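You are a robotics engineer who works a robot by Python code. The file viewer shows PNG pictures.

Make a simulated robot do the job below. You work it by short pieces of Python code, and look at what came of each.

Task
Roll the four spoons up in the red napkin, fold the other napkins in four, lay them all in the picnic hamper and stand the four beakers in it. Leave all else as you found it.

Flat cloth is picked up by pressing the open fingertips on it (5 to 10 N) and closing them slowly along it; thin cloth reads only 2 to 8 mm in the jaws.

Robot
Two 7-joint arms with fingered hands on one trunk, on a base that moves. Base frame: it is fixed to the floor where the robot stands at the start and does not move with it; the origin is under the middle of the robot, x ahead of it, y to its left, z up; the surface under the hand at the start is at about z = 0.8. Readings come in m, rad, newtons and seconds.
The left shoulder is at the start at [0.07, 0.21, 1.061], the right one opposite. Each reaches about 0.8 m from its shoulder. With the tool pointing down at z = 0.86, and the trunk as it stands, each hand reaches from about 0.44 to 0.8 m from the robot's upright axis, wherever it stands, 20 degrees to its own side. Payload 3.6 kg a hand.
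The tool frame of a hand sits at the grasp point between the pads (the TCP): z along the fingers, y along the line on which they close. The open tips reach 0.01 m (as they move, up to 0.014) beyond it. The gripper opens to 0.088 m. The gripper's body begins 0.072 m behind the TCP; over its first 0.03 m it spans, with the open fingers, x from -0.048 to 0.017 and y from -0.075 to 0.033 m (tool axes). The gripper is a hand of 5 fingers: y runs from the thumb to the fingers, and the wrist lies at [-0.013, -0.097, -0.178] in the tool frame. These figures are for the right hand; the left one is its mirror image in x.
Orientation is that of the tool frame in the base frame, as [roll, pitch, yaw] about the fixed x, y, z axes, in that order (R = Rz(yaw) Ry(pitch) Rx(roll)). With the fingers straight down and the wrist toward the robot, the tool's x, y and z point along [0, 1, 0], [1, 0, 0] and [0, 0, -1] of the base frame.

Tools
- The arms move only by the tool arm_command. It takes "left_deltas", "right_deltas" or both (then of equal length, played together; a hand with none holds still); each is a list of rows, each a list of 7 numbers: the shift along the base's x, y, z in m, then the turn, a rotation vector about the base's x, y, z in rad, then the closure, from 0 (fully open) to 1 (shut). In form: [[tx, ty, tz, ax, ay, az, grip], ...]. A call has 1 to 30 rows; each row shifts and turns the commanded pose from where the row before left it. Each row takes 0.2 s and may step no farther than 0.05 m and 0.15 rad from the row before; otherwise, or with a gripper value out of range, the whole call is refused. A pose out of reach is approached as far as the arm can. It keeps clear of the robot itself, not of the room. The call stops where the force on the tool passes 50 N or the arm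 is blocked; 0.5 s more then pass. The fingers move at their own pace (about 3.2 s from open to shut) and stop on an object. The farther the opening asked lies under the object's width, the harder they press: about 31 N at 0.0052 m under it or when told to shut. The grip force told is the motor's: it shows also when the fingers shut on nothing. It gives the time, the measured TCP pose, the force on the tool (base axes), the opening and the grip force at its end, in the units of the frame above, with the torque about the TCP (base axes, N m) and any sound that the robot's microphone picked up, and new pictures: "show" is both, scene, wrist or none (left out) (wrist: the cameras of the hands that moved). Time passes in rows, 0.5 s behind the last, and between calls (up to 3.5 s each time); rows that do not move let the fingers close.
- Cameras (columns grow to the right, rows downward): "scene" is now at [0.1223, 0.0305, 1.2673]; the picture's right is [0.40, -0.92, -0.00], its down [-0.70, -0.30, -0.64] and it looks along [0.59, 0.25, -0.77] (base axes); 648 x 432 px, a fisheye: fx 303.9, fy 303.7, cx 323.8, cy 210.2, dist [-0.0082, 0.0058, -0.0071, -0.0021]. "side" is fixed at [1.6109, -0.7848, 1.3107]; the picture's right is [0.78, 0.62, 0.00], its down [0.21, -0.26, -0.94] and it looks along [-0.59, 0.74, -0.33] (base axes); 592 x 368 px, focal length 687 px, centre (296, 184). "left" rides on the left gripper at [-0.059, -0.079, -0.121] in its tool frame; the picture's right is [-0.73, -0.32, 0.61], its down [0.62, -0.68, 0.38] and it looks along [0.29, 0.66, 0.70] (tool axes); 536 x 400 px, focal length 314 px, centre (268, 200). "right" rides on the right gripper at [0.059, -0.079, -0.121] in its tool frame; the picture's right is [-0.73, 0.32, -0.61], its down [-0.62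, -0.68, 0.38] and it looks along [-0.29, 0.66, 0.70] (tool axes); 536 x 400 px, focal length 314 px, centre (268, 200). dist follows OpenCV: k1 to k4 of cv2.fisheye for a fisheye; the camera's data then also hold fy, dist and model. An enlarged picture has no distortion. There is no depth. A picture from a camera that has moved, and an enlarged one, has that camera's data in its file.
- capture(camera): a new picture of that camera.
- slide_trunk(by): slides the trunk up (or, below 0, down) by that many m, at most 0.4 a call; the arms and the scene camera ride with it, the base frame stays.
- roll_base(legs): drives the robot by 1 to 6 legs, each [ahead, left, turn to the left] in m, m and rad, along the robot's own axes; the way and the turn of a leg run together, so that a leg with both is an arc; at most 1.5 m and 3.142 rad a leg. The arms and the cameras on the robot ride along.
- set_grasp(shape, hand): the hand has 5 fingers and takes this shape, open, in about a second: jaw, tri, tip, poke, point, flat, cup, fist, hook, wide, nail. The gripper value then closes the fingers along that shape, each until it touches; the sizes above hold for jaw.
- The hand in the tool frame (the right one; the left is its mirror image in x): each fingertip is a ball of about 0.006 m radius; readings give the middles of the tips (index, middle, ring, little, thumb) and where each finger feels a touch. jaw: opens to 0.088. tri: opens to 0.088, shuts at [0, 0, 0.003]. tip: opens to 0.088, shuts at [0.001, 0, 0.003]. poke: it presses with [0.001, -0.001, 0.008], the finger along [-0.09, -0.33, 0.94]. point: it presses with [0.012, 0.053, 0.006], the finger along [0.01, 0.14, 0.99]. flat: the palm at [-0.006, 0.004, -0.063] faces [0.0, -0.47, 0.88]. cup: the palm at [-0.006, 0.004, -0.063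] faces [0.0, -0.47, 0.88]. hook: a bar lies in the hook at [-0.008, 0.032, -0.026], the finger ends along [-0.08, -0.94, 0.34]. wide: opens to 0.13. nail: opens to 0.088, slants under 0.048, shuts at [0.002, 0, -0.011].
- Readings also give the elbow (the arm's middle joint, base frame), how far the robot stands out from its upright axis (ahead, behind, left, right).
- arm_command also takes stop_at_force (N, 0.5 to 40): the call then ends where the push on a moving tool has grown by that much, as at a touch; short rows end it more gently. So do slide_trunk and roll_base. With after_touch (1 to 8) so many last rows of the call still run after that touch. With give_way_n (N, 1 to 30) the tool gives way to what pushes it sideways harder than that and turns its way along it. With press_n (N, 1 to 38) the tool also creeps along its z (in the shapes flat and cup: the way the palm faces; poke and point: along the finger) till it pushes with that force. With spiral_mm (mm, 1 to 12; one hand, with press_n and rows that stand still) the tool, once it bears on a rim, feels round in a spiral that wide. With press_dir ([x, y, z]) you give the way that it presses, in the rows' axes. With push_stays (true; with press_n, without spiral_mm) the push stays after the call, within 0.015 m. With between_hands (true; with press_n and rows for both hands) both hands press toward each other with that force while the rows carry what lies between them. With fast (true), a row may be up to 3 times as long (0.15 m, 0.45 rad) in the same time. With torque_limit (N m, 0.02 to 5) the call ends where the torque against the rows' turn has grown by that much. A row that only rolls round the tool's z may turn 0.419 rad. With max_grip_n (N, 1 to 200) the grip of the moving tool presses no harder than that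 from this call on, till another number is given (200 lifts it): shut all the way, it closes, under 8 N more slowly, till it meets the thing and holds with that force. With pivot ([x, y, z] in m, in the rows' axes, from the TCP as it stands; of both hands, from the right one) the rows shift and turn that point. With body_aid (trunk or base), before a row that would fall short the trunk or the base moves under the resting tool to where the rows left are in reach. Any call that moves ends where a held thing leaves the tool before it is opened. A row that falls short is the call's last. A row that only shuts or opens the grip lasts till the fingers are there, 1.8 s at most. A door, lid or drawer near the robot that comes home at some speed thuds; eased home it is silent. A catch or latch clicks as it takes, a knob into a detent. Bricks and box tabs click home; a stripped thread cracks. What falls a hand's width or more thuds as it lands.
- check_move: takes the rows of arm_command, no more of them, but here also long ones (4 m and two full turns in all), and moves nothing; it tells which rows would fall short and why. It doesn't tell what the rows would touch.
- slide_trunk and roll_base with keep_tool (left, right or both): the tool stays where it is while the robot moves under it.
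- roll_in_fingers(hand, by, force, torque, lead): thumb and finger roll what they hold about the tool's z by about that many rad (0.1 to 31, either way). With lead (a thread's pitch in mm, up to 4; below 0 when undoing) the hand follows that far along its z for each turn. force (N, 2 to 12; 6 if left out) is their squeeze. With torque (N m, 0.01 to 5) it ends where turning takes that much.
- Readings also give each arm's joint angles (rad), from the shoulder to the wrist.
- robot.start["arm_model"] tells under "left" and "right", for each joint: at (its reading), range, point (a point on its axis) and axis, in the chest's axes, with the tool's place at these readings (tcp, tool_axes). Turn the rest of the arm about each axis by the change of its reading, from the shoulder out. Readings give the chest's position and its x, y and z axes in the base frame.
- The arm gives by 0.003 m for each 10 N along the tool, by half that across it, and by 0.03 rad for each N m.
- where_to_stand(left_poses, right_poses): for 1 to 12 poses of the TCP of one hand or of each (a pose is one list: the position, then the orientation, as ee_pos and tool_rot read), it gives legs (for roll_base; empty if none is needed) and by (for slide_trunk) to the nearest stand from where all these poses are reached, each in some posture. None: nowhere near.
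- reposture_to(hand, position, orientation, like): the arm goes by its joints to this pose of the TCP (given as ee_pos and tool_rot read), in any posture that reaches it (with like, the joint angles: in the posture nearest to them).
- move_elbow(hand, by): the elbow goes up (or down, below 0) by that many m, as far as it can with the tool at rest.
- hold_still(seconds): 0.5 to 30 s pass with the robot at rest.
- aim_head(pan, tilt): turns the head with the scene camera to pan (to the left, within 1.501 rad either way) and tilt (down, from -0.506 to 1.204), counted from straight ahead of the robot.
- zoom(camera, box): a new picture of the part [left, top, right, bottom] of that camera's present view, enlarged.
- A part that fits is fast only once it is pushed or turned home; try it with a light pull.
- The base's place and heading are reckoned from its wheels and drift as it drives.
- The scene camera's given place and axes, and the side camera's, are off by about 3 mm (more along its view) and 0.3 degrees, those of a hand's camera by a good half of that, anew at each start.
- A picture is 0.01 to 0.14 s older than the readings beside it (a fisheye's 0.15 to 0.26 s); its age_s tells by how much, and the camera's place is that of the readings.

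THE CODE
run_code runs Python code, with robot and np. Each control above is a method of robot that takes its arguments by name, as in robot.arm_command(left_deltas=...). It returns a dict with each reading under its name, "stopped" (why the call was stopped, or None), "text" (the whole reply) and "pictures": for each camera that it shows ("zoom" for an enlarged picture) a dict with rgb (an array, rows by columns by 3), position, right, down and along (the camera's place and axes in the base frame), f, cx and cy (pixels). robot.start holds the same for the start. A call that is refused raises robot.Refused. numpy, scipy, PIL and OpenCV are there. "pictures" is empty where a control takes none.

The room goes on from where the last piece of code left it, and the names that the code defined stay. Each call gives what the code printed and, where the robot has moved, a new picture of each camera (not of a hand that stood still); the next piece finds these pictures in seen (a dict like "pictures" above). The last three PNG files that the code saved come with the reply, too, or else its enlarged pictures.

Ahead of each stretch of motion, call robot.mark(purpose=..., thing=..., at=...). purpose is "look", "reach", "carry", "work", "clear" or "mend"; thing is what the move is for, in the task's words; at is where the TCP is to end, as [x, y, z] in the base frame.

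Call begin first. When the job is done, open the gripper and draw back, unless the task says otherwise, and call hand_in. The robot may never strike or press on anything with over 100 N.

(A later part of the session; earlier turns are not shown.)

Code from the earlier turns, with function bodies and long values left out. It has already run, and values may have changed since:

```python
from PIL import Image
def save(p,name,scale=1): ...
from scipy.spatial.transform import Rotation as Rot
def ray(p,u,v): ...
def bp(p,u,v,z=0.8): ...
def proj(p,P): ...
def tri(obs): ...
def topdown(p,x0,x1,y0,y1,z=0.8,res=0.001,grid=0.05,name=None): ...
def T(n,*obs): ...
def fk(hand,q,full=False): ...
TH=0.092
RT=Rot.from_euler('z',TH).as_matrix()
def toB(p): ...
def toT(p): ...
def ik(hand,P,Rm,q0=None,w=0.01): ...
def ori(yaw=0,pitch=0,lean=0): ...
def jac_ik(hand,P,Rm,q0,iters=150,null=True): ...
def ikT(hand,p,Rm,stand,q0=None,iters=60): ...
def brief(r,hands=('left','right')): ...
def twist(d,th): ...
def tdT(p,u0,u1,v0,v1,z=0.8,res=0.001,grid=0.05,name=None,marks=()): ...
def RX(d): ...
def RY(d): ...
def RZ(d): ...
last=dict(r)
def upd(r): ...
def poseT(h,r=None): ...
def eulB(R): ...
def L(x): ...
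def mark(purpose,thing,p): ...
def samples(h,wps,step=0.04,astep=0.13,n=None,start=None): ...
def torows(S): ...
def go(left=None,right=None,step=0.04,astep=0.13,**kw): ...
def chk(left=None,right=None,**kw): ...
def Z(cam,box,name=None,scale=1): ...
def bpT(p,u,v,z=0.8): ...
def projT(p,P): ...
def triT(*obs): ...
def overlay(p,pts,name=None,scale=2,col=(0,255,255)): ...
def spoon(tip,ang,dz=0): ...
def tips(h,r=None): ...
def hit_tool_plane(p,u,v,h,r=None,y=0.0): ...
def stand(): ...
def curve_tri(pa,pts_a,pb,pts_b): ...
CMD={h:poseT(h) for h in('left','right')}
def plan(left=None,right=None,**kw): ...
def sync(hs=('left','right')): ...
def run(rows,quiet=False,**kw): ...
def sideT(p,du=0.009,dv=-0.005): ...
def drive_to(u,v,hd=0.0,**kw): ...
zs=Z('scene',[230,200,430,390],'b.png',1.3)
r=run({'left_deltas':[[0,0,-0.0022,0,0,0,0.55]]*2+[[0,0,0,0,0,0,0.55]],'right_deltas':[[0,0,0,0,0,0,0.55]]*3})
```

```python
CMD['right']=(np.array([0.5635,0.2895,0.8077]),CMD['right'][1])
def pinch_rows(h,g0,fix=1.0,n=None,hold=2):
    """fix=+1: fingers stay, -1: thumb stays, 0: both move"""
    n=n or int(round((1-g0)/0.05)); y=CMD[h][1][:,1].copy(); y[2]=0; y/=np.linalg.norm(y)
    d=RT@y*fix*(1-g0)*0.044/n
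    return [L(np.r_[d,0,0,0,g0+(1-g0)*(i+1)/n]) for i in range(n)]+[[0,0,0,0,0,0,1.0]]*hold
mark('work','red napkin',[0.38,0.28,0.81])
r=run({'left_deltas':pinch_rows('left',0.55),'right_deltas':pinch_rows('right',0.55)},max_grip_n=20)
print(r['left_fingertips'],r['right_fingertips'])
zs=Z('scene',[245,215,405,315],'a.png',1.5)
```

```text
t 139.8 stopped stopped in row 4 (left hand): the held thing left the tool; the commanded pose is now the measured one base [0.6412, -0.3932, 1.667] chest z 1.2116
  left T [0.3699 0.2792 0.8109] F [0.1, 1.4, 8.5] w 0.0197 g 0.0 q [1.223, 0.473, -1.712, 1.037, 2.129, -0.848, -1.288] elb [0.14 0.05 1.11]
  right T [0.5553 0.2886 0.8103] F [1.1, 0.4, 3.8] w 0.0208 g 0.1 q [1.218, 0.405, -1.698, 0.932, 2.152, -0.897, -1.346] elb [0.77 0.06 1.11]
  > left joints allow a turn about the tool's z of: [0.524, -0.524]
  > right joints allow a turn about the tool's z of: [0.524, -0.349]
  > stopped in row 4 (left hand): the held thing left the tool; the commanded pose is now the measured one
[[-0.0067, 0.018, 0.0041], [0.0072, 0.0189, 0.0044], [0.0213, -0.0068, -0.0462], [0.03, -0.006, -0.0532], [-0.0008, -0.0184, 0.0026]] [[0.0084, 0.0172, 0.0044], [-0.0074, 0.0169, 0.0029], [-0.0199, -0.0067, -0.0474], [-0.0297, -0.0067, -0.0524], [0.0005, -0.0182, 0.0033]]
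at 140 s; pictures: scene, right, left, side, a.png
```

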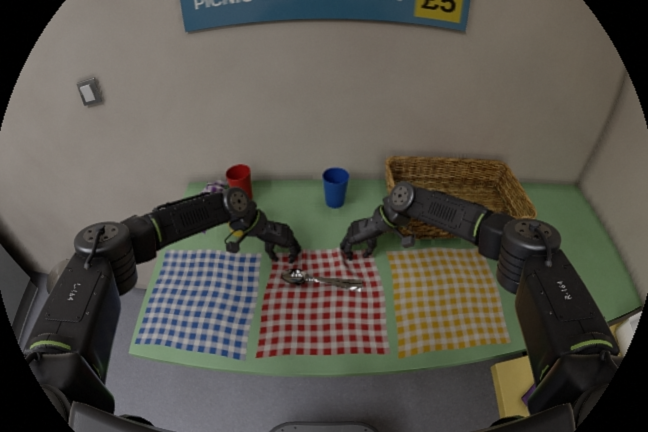

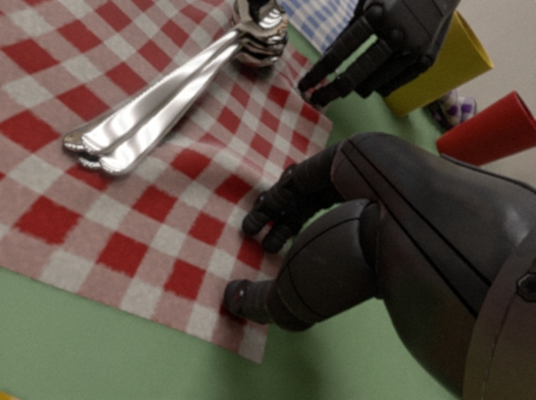

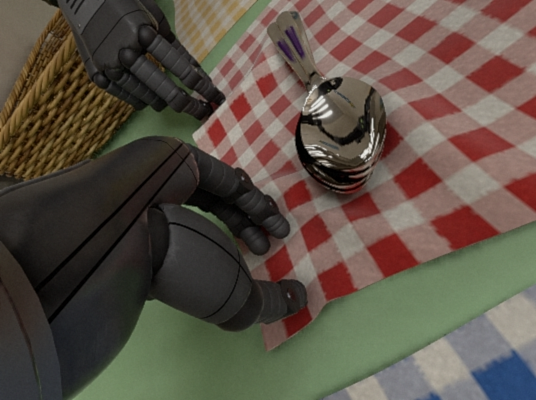

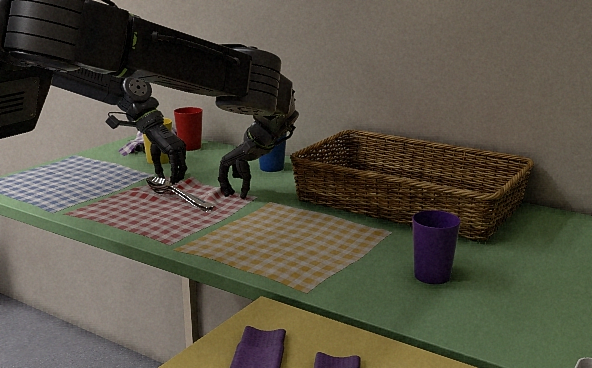

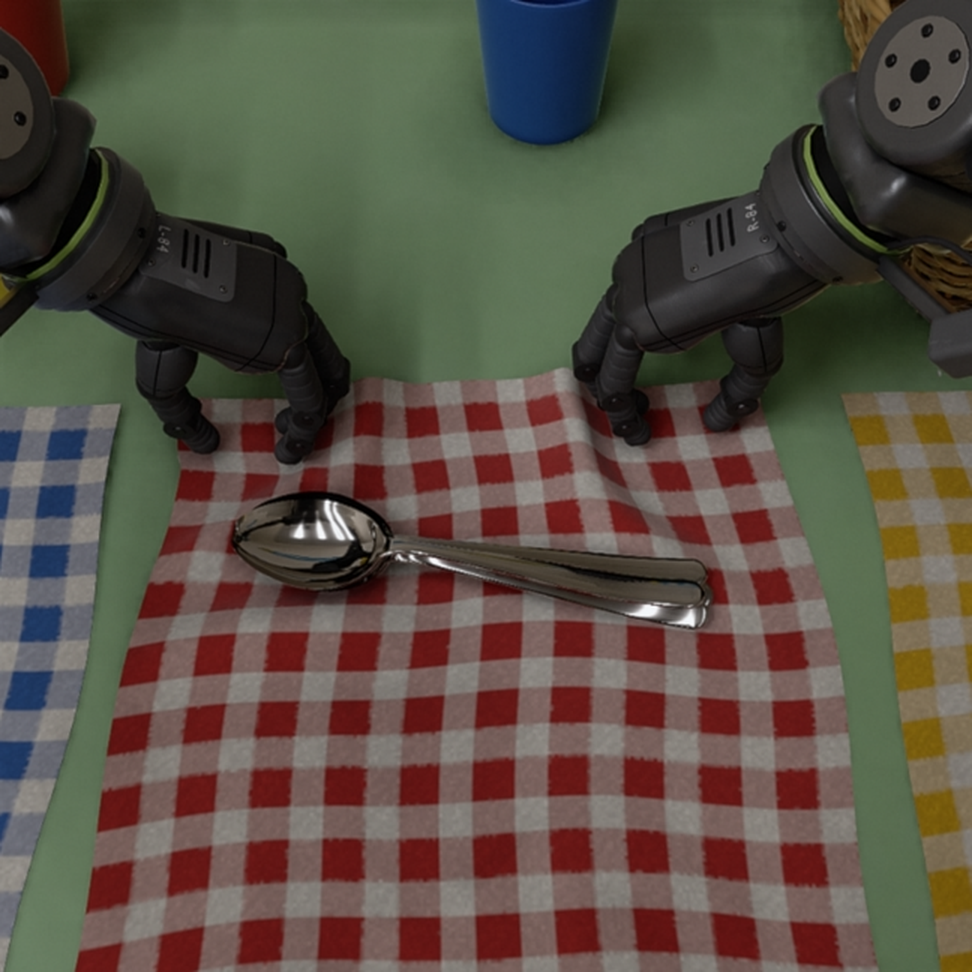

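```python
mark('mend','red napkin',[0.3875,0.283,0.808])
g=0.15
r=go(left=[([0.372,0.280,0.828],ori(-87),0.6,2),([0.387,0.284,0.828],None,g,6),([0.387,0.284,0.828],None,g,1)],right=[([0.553,0.289,0.828],ori(89),0.6,2),([0.544,0.290,0.828],None,g,6),([0.544,0.290,0.828],None,g,1)])
print(r['left_fingertips'],r['right_fingertips'])
zs=Z('scene',[245,215,405,315]); tdT(zs,0.29,0.65,0.16,0.34,z=0.803,res=0.0004,grid=0.02,name='a.png',marks=np.r_[tips('left')[[0,1,4]],tips('right')[[0,1,4]]]);
```

```text
t 142.5 stopped None base [0.6412, -0.3932, 1.667] chest z 1.2117
  left T [0.387  0.2846 0.8264] F [0.7, 1.5, 3.1] w 0.0761 g 0.1 q [1.253, 0.449, -1.709, 1.051, 2.101, -0.855, -1.225] elb [0.15 0.06 1.12]
  right T [0.5444 0.2909 0.827 ] F [0.1, 0.2, -0.4] w 0.0732 g 0.0 q [1.251, 0.407, -1.698, 0.977, 2.126, -0.899, -1.283] elb [0.77 0.06 1.12]
  > left joints allow a turn about the tool's z of: [0.524, -0.524]
  > right joints allow a turn about the tool's z of: [0.524, -0.349]
[[-0.0084, 0.0431, 0.0037], [0.0067, 0.0436, 0.0042], [0.0213, -0.0068, -0.0462], [0.0302, -0.0062, -0.0517], [0.0004, -0.044, 0.003]] [[0.0074, 0.0436, 0.0031], [-0.0068, 0.0433, 0.0037], [-0.0207, -0.0058, -0.0467], [-0.0306, -0.0072, -0.0517], [0.0007, -0.0445, 0.0012]]
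at 143 s; pictures: scene, right, left, side, a.png
```

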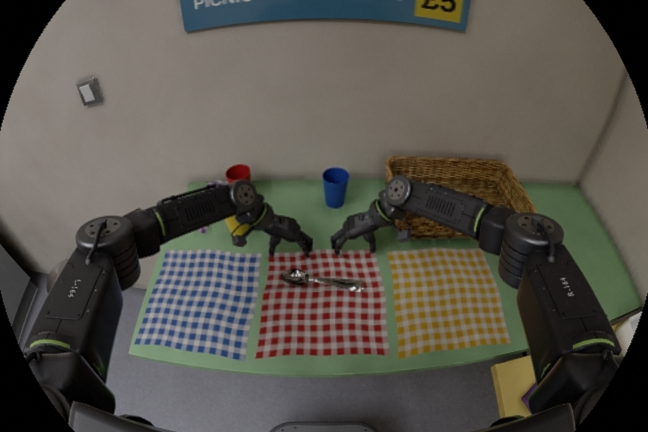

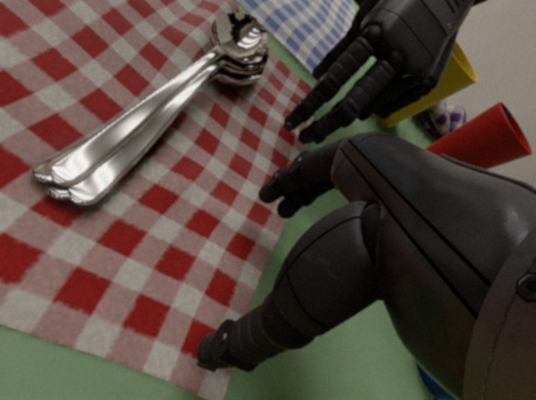

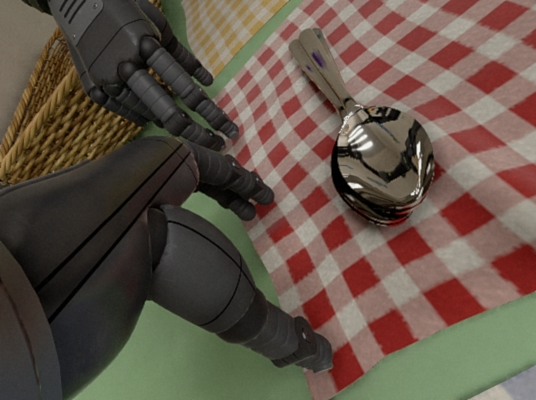

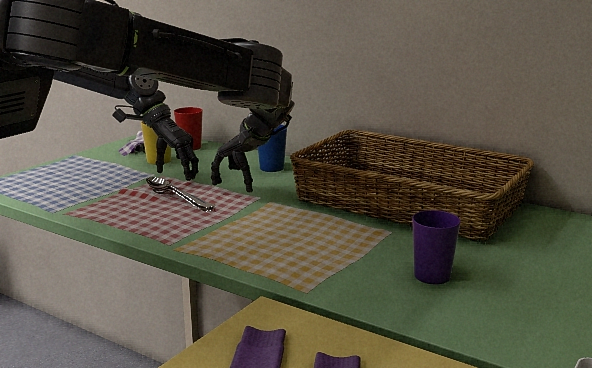

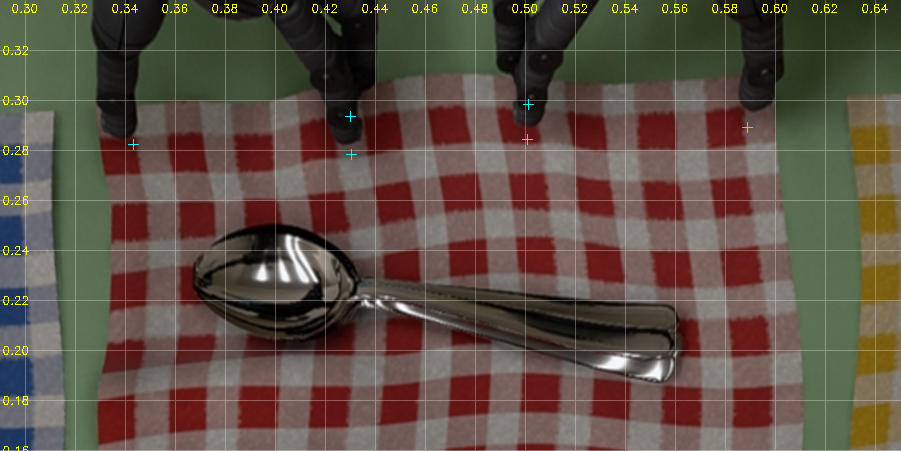

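```python
mark('work','red napkin',[0.404,0.284,0.81])
r=go(left=[([0.387,0.284,0.8088],ori(-87),g,3),(None,None,g,1)],right=[([0.544,0.290,0.8078],ori(89),g,3),(None,None,g,1)])
r=run({'left_deltas':pinch_rows('left',g,0.45),'right_deltas':pinch_rows('right',g,0.45)},max_grip_n=20,press_n=9)
print(r['left_fingertips'],r['right_fingertips'])
zs=Z('scene',[245,215,405,315],'a.png',1.5)
```

```text
t 144.0 stopped None base [0.6412, -0.3932, 1.667] chest z 1.2118
  left T [0.3873 0.284  0.8097] F [0.7, 2.0, 9.8] w 0.0756 g 0.1 q [1.208, 0.422, -1.686, 0.99, 2.105, -0.853, -1.274] elb [0.16 0.05 1.1 ]
  right T [0.544  0.2906 0.809 ] F [0.3, 0.0, 5.3] w 0.0729 g 0.1 q [1.204, 0.374, -1.672, 0.904, 2.129, -0.901, -1.339] elb [0.76 0.06 1.1 ]
  > left joints allow a turn about the tool's z of: [0.349, -0.524]
  > right joints allow a turn about the tool's z of: [0.524, -0.349]
t 148.5 stopped None base [0.6412, -0.3932, 1.667] chest z 1.2117
  left T [0.4038 0.2845 0.8093] F [0.4, 2.4, 8.8] w 0.0073 g 20.0 q [1.208, 0.382, -1.686, 0.97, 2.089, -0.848, -1.246] elb [0.17 0.06 1.1 ]
  right T [0.5265 0.2909 0.8083] F [0.0, 1.1, 8.7] w 0.0073 g 19.9 q [1.203, 0.333, -1.67, 0.883, 2.114, -0.894, -1.312] elb [0.75 0.06 1.1 ]
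  > left joints allow a turn about the tool's z of: [0.349, -0.349]
  > right joints allow a turn about the tool's z of: [0.524, -0.349]
[[-0.0084, 0.008, 0.0016], [0.0069, 0.0085, 0.001], [0.0209, -0.0055, -0.0538], [0.0306, -0.0051, -0.0589], [-0.0008, -0.0021, -0.0006]] [[0.0069, 0.0081, 0.0018], [-0.0071, 0.0068, 0.002], [-0.0213, -0.005, -0.0553], [-0.0311, -0.0054, -0.0581], [0.001, 0.0015, -0.001]]
at 149 s; pictures: scene, right, left, side, a.png
```

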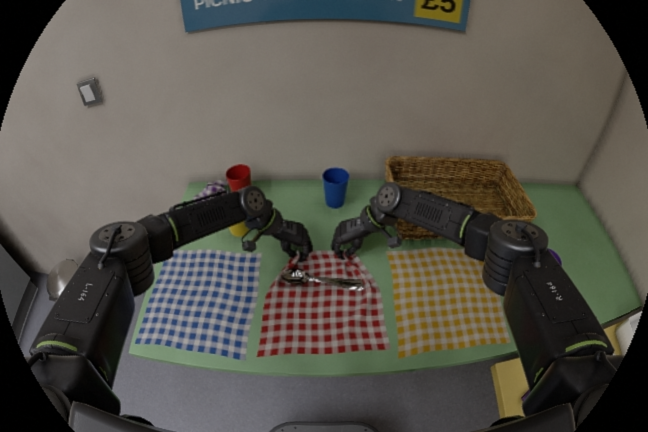

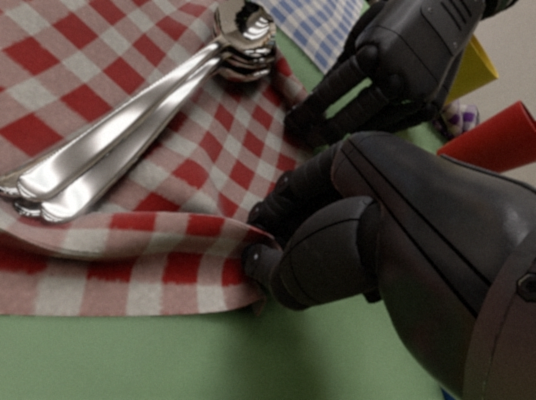

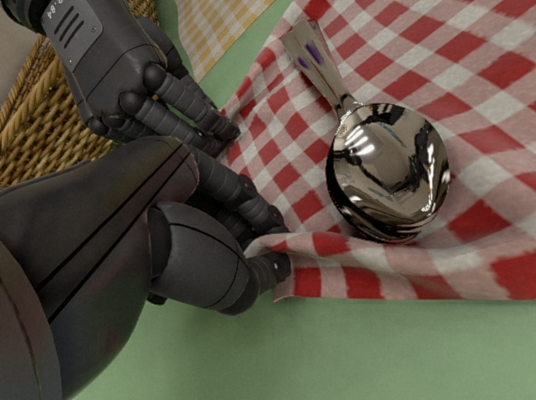

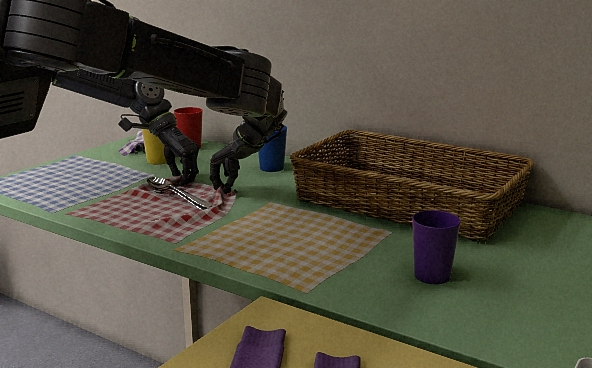

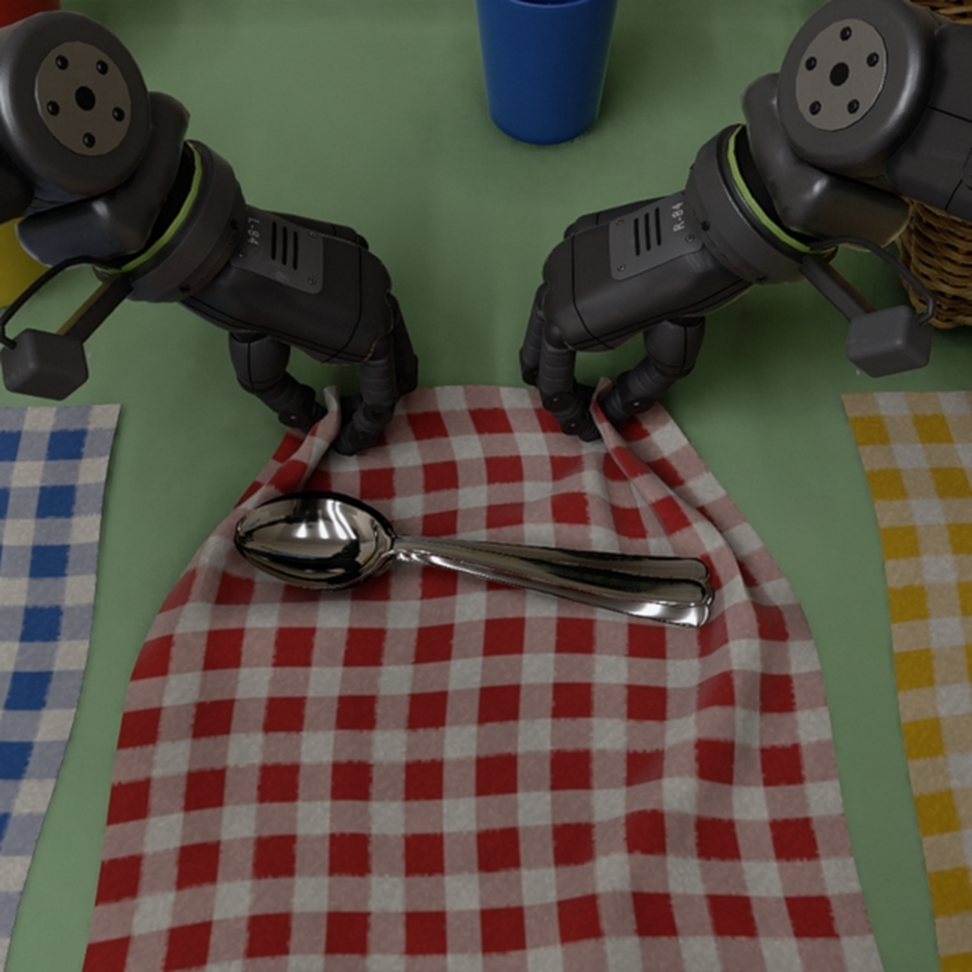

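```python
CMD['left']=(CMD['left'][0]-[0,0,0.002],CMD['left'][1]); CMD['right']=(CMD['right'][0]-[0,0,0.0025],CMD['right'][1])
WL=[([0.403,0.268,0.845],RX(15)@ori(-87),1,4),([0.402,0.235,0.858],RX(35)@ori(-87),1,4),([0.402,0.200,0.848],RX(52)@ori(-87),1,4)]
WR=[([0.525,0.265,0.852],RX(15)@ori(89),1,4),([0.522,0.215,0.865],RX(35)@ori(89),1,4),([0.518,0.170,0.838],RX(52)@ori(89),1,4)]
rows=plan(WL,WR); t=robot.check_move(**rows)['text']; print(t)
mark('work','red napkin',[0.402,0.2,0.848])
if t.count('every row')>=1 and 'short' not in t:
    r=run(rows)
    zs=Z('scene',[245,215,405,335],'a.png',1.5); zz=Z('side',[100,125,260,225],'b.png',2)
```

```text
every row is in reach
left fingertips at the last pose, as now bent (base frame): [[0.537, 0.083, 0.841], [0.535, 0.092, 0.853], [0.526, 0.054, 0.897], [0.524, 0.057, 0.907], [0.526, 0.085, 0.847]]
right fingertips at the last pose, as now bent (base frame): [[0.639, 0.062, 0.829], [0.64, 0.07, 0.841], [0.655, 0.035, 0.886], [0.655, 0.038, 0.896], [0.646, 0.064, 0.835]]
t 152.6 stopped None base [0.6412, -0.3932, 1.667] chest z 1.2124
  left T [0.4022 0.1996 0.8468] F [3.2, 3.4, 4.2] w 0.0076 g 20.1 q [0.723, 0.822, -1.426, 1.981, -0.068, -0.506, -0.028] elb [ 0.05 -0.06  1.04]
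  right T [0.5186 0.1698 0.8353] F [-2.5, -0.5, 1.0] w 0.0046 g 20.1 q [0.728, 0.803, -1.517, 2.028, -0.178, -0.578, 0.04] elb [ 0.88 -0.06  1.04]
  > left joints allow a turn about the tool's z of: [2.793, -1.222]
  > right joints allow a turn about the tool's z of: [2.443, -2.793]
at 153 s; pictures: scene, right, left, side, a.png, b.png
```

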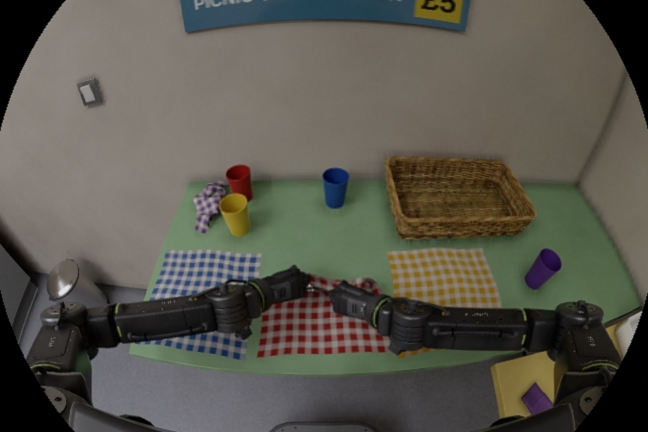

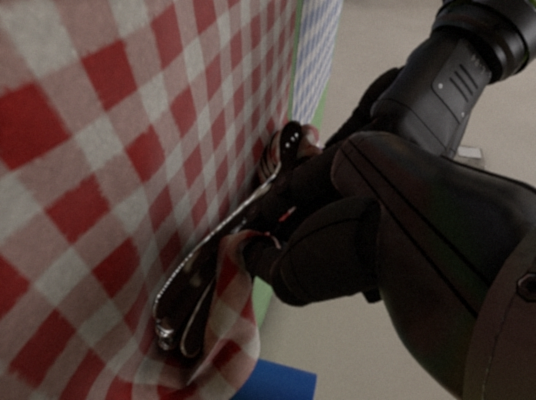

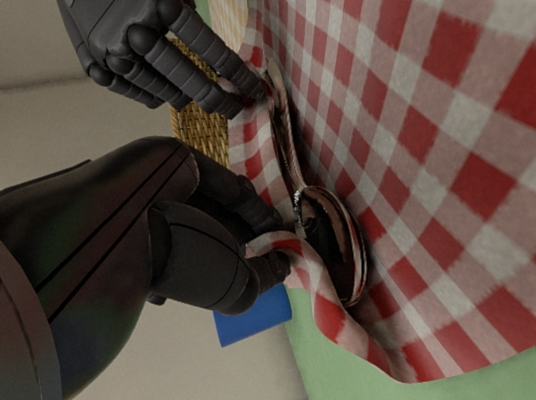

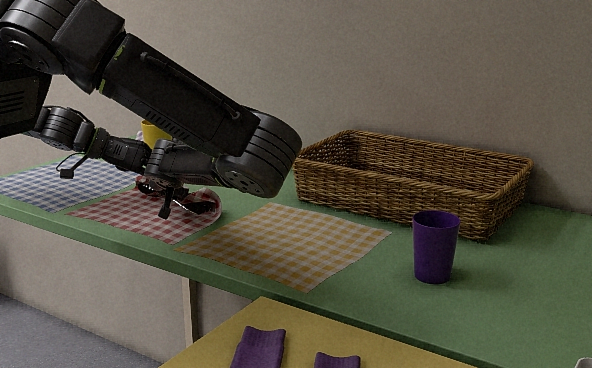

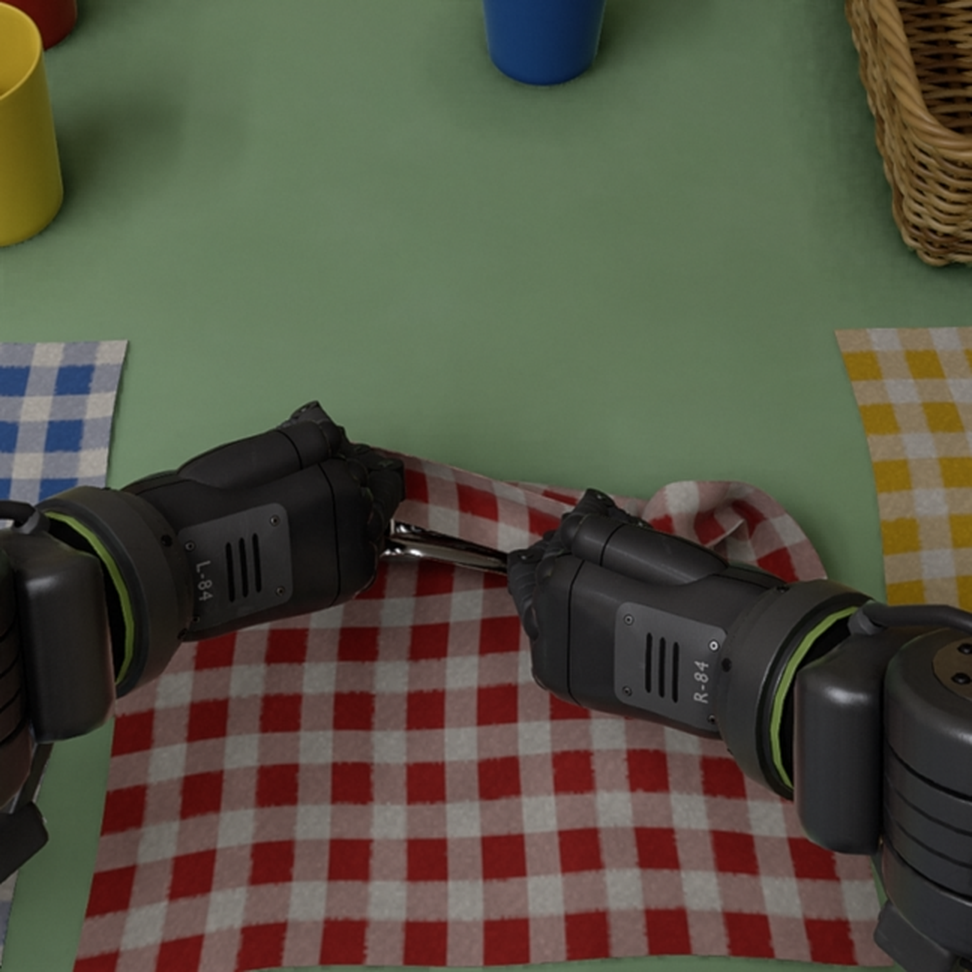

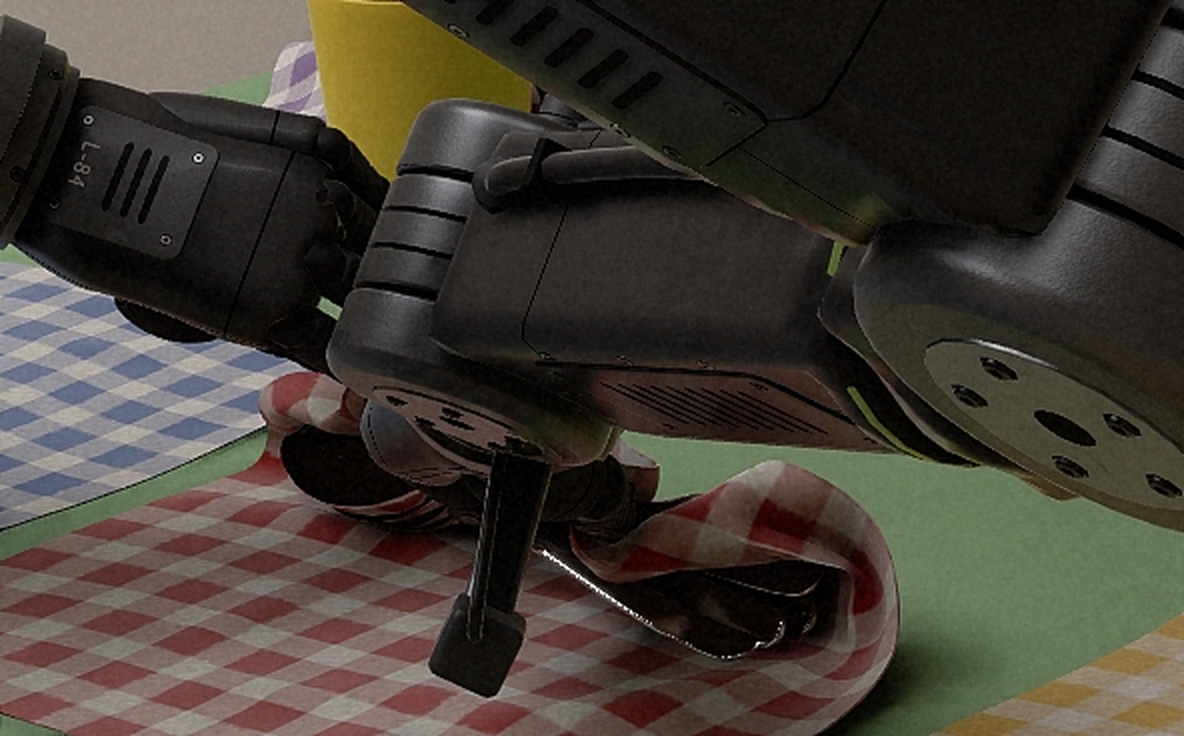

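```python
WL=[([0.402,0.182,0.843],RX(48)@ori(-87),1,3),([0.402,0.166,0.830],RX(42)@ori(-87),1,3)]
WR=[([0.518,0.155,0.830],RX(48)@ori(89),1,3),([0.518,0.142,0.820],RX(42)@ori(89),1,3)]
r=go(WL,WR)
zs=Z('scene',[245,235,405,355],'a.png',1.2); zz=Z('side',[100,125,260,225],'b.png',2)
```

```text
t 154.3 stopped None base [0.6412, -0.3932, 1.667] chest z 1.2128
  left T [0.4026 0.1657 0.8287] F [2.8, 3.4, 4.6] w 0.0076 g 20.4 q [0.778, 0.845, -1.511, 2.026, 0.122, -0.545, -0.045] elb [ 0.05 -0.06  1.05]
  right T [0.5196 0.1419 0.8173] F [-2.0, -0.3, 1.3] w 0.0046 g 19.9 q [0.801, 0.813, -1.609, 2.054, 0.009, -0.6, 0.044] elb [ 0.88 -0.05  1.05]
  > left joints allow a turn about the tool's z of: [2.967, -2.094]
  > right joints allow a turn about the tool's z of: [2.443, -2.967]
at 154 s; pictures: scene, right, left, side, a.png, b.png
```

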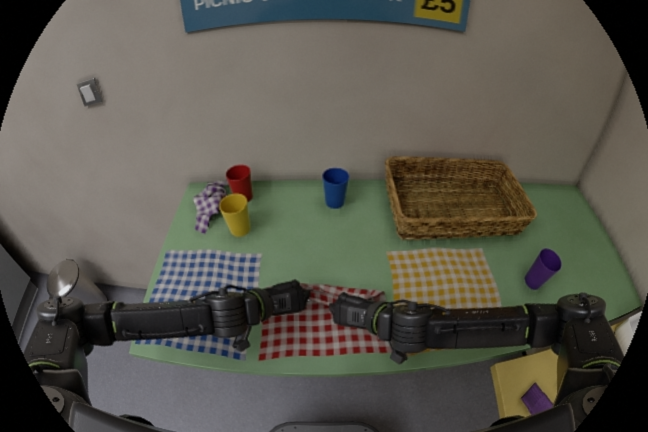

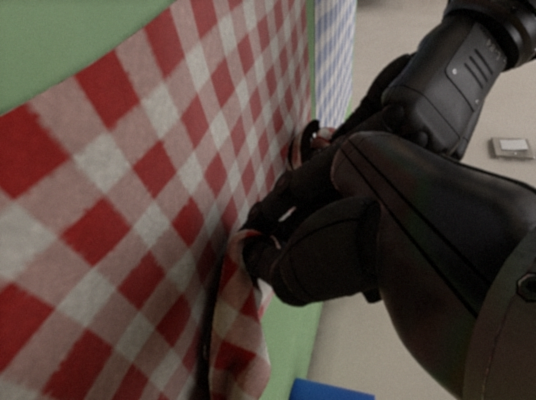

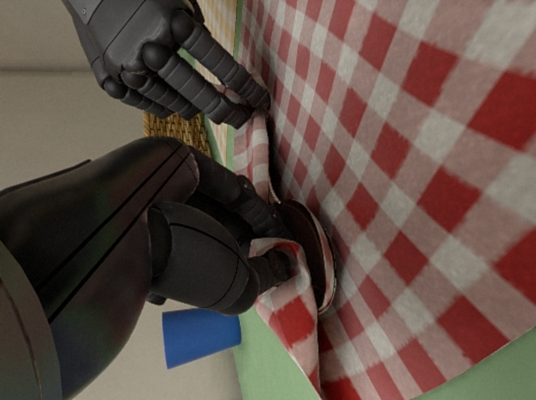

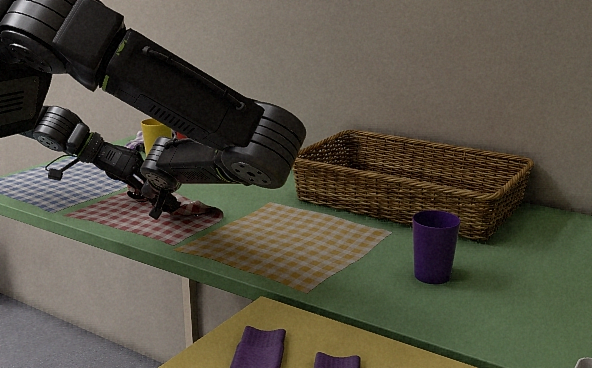

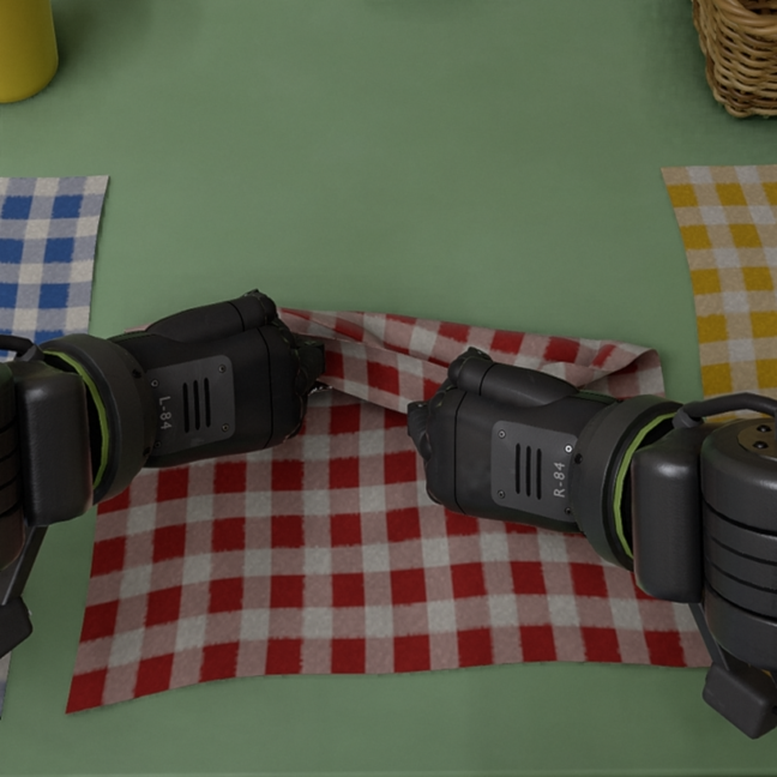

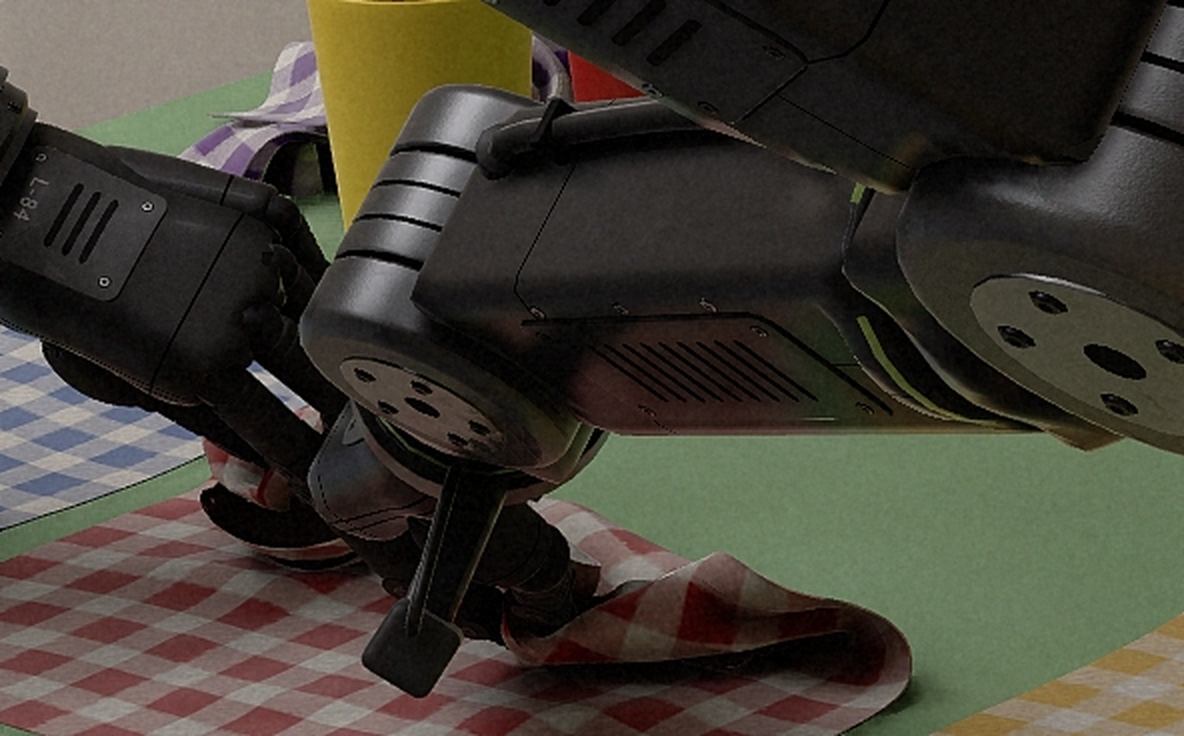

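```python
def bright(p,name,scale=2,gam=0.65):
    im=np.clip((np.asarray(p['rgb'])/255.)**gam*255,0,255).astype(np.uint8); im=Image.fromarray(im); im.resize((int(im.width*scale),int(im.height*scale)),Image.LANCZOS).save(name)
zl=Z('left',[200,170,400,370]); bright(zl,'a.png',1.7)
tdT(zs,0.29,0.65,0.0,0.28,z=0.803,res=0.0005,grid=0.02,name='b.png',marks=np.r_[tips('left')[[0,1,4]],tips('right')[[0,1,4]]]);
s_=sideT(zz); print(triT((s_,202/2,497/2),(seen['left'],320,314)))
```

```text
(array([0.3722, 0.1621, 0.8187]), array([0.002, 0.002]))
at 154 s; pictures: a.png, b.png
```

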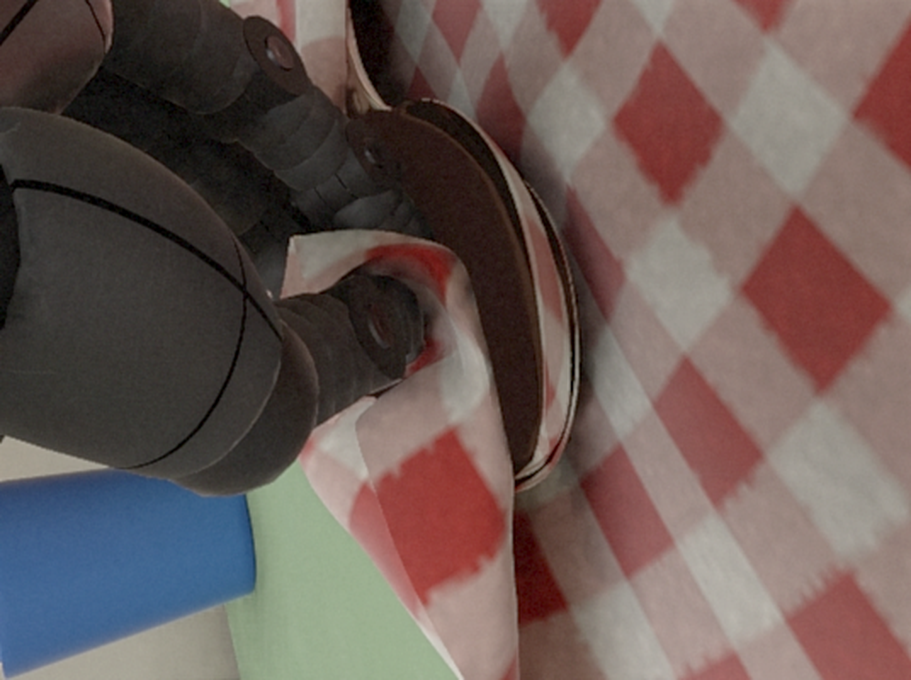

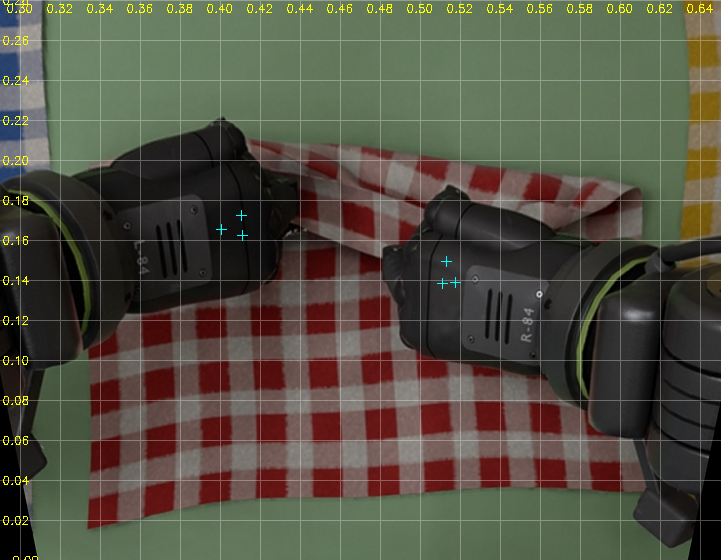

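```python
WL=[([0.402,0.158,0.840],RX(42)@ori(-87),1,2),([0.401,0.134,0.838],RX(42)@ori(-87),1,3),([0.401,0.120,0.820],RX(40)@ori(-87),1,3)]
WR=[([0.519,0.138,0.828],RX(42)@ori(89),1,2),([0.521,0.128,0.828],RX(42)@ori(89),1,3),([0.522,0.120,0.820],RX(40)@ori(89),1,3)]
r=go(WL,WR)
zs=Z('scene',[245,255,405,375]); tdT(zs,0.29,0.65,0.0,0.28,z=0.803,res=0.0005,grid=0.02,name='b.png',marks=np.r_[tips('left')[[0,1,4]],tips('right')[[0,1,4]]])
zl=Z('left',[180,150,420,390]); bright(zl,'a.png',1.5); zz=Z('side',[100,135,260,235],'c.png',1.5)
```

```text
t 156.3 stopped None base [0.6412, -0.3932, 1.667] chest z 1.2128
  left T [0.4015 0.1201 0.8189] F [2.5, 3.2, 4.3] w 0.0076 g 19.7 q [0.686, 0.885, -1.52, 2.126, 0.009, -0.599, 0.017] elb [ 0.04 -0.08  1.05]
  right T [0.5229 0.1194 0.8173] F [-1.7, -0.2, 1.1] w 0.0046 g 19.7 q [0.775, 0.845, -1.614, 2.115, 0.01, -0.628, 0.049] elb [ 0.89 -0.06  1.05]
  > left joints allow a turn about the tool's z of: [2.967, -2.443]
  > right joints allow a turn about the tool's z of: [2.618, -2.967]
at 156 s; pictures: scene, right, left, side, b.png, a.png, c.png
```

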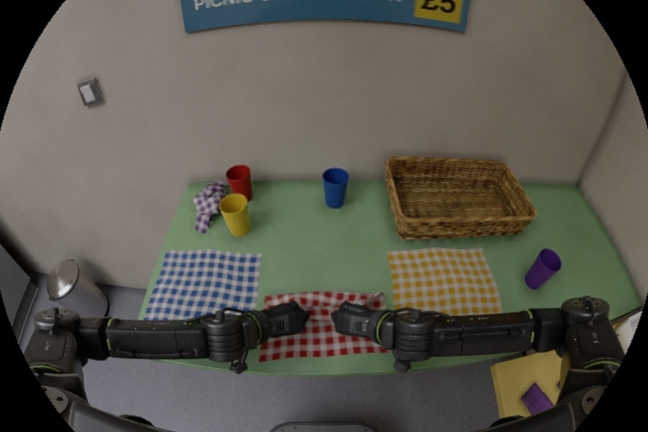

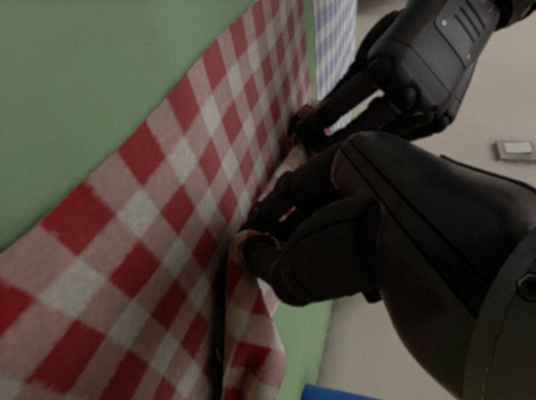

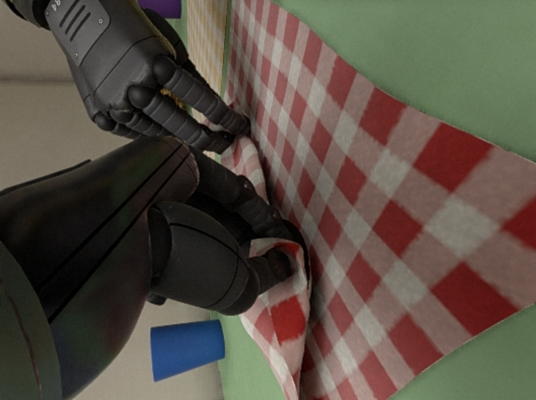

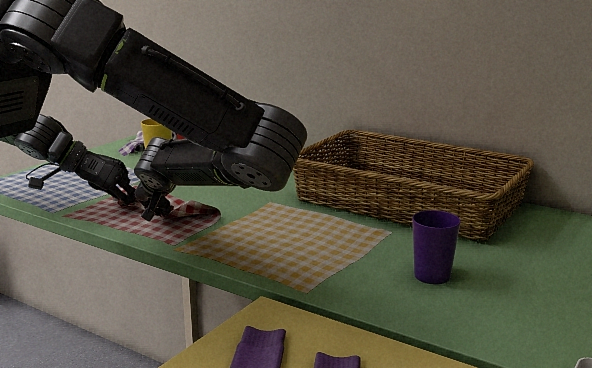

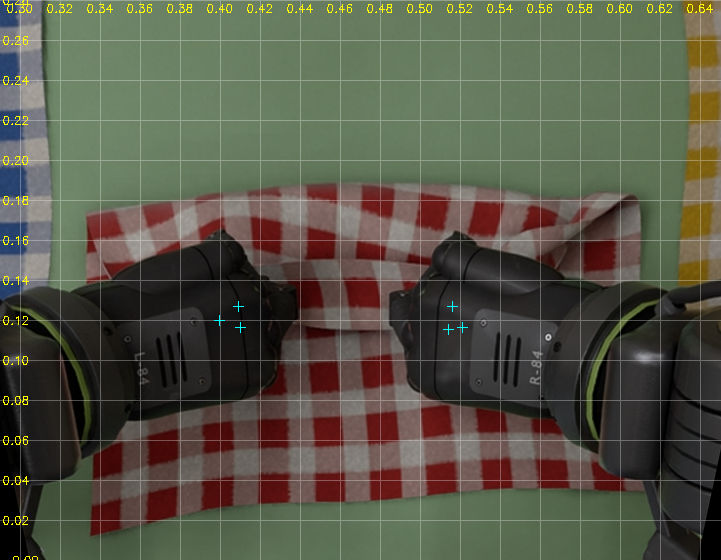

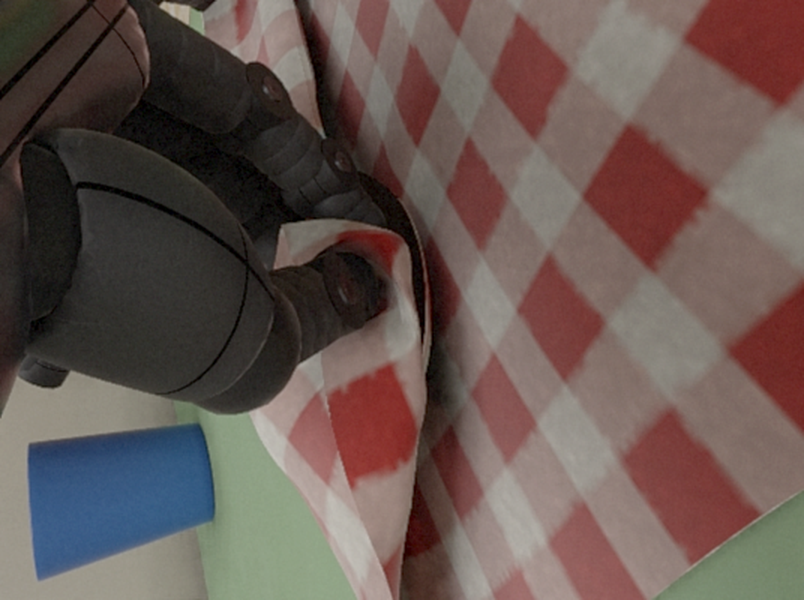

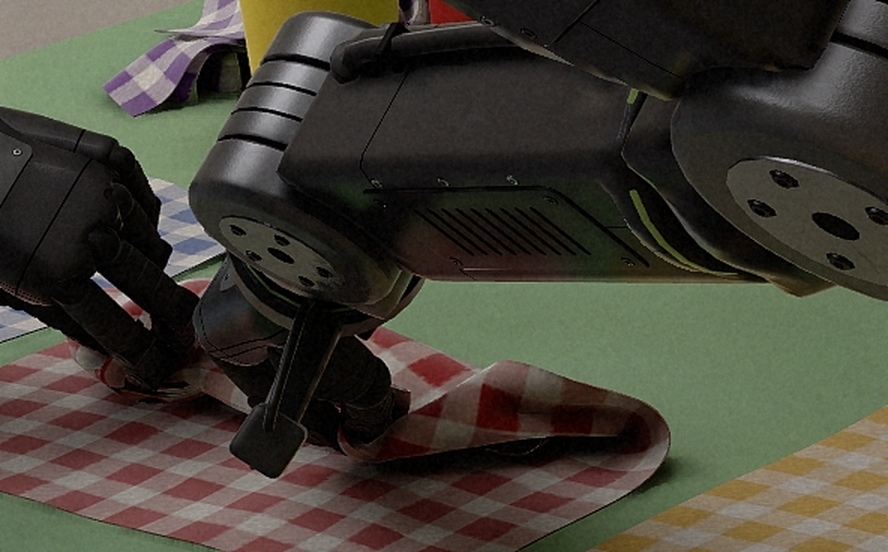

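```python
mark('clear','red napkin',[0.58,0.10,0.88])
r=go(right=[([0.535,0.118,0.822],RX(35)@ori(89),0.7,5),([0.55,0.116,0.826],RX(30)@ori(89),0.4,5),([0.575,0.10,0.885],RX(10)@ori(80),0.3,4)])
zs=Z('scene',[245,255,405,375]); tdT(zs,0.29,0.65,0.0,0.28,z=0.803,res=0.0005,grid=0.02,name='b.png')
zz=Z('side',[100,135,260,235],'c.png',1.5)
```

```text
t 159.8 stopped None base [0.6412, -0.3932, 1.667] chest z 1.2116
  right T [0.5762 0.0997 0.8821] F [-0.5, -0.2, -0.3] w 0.0624 g 0.0 q [1.295, 1.033, -1.834, 2.218, 1.04, -0.579, -0.127] elb [ 0.93 -0.04  1.16]
  > right joints allow a turn about the tool's z of: [1.047, -4.014]
at 160 s; pictures: scene, right, side, b.png, c.png
```

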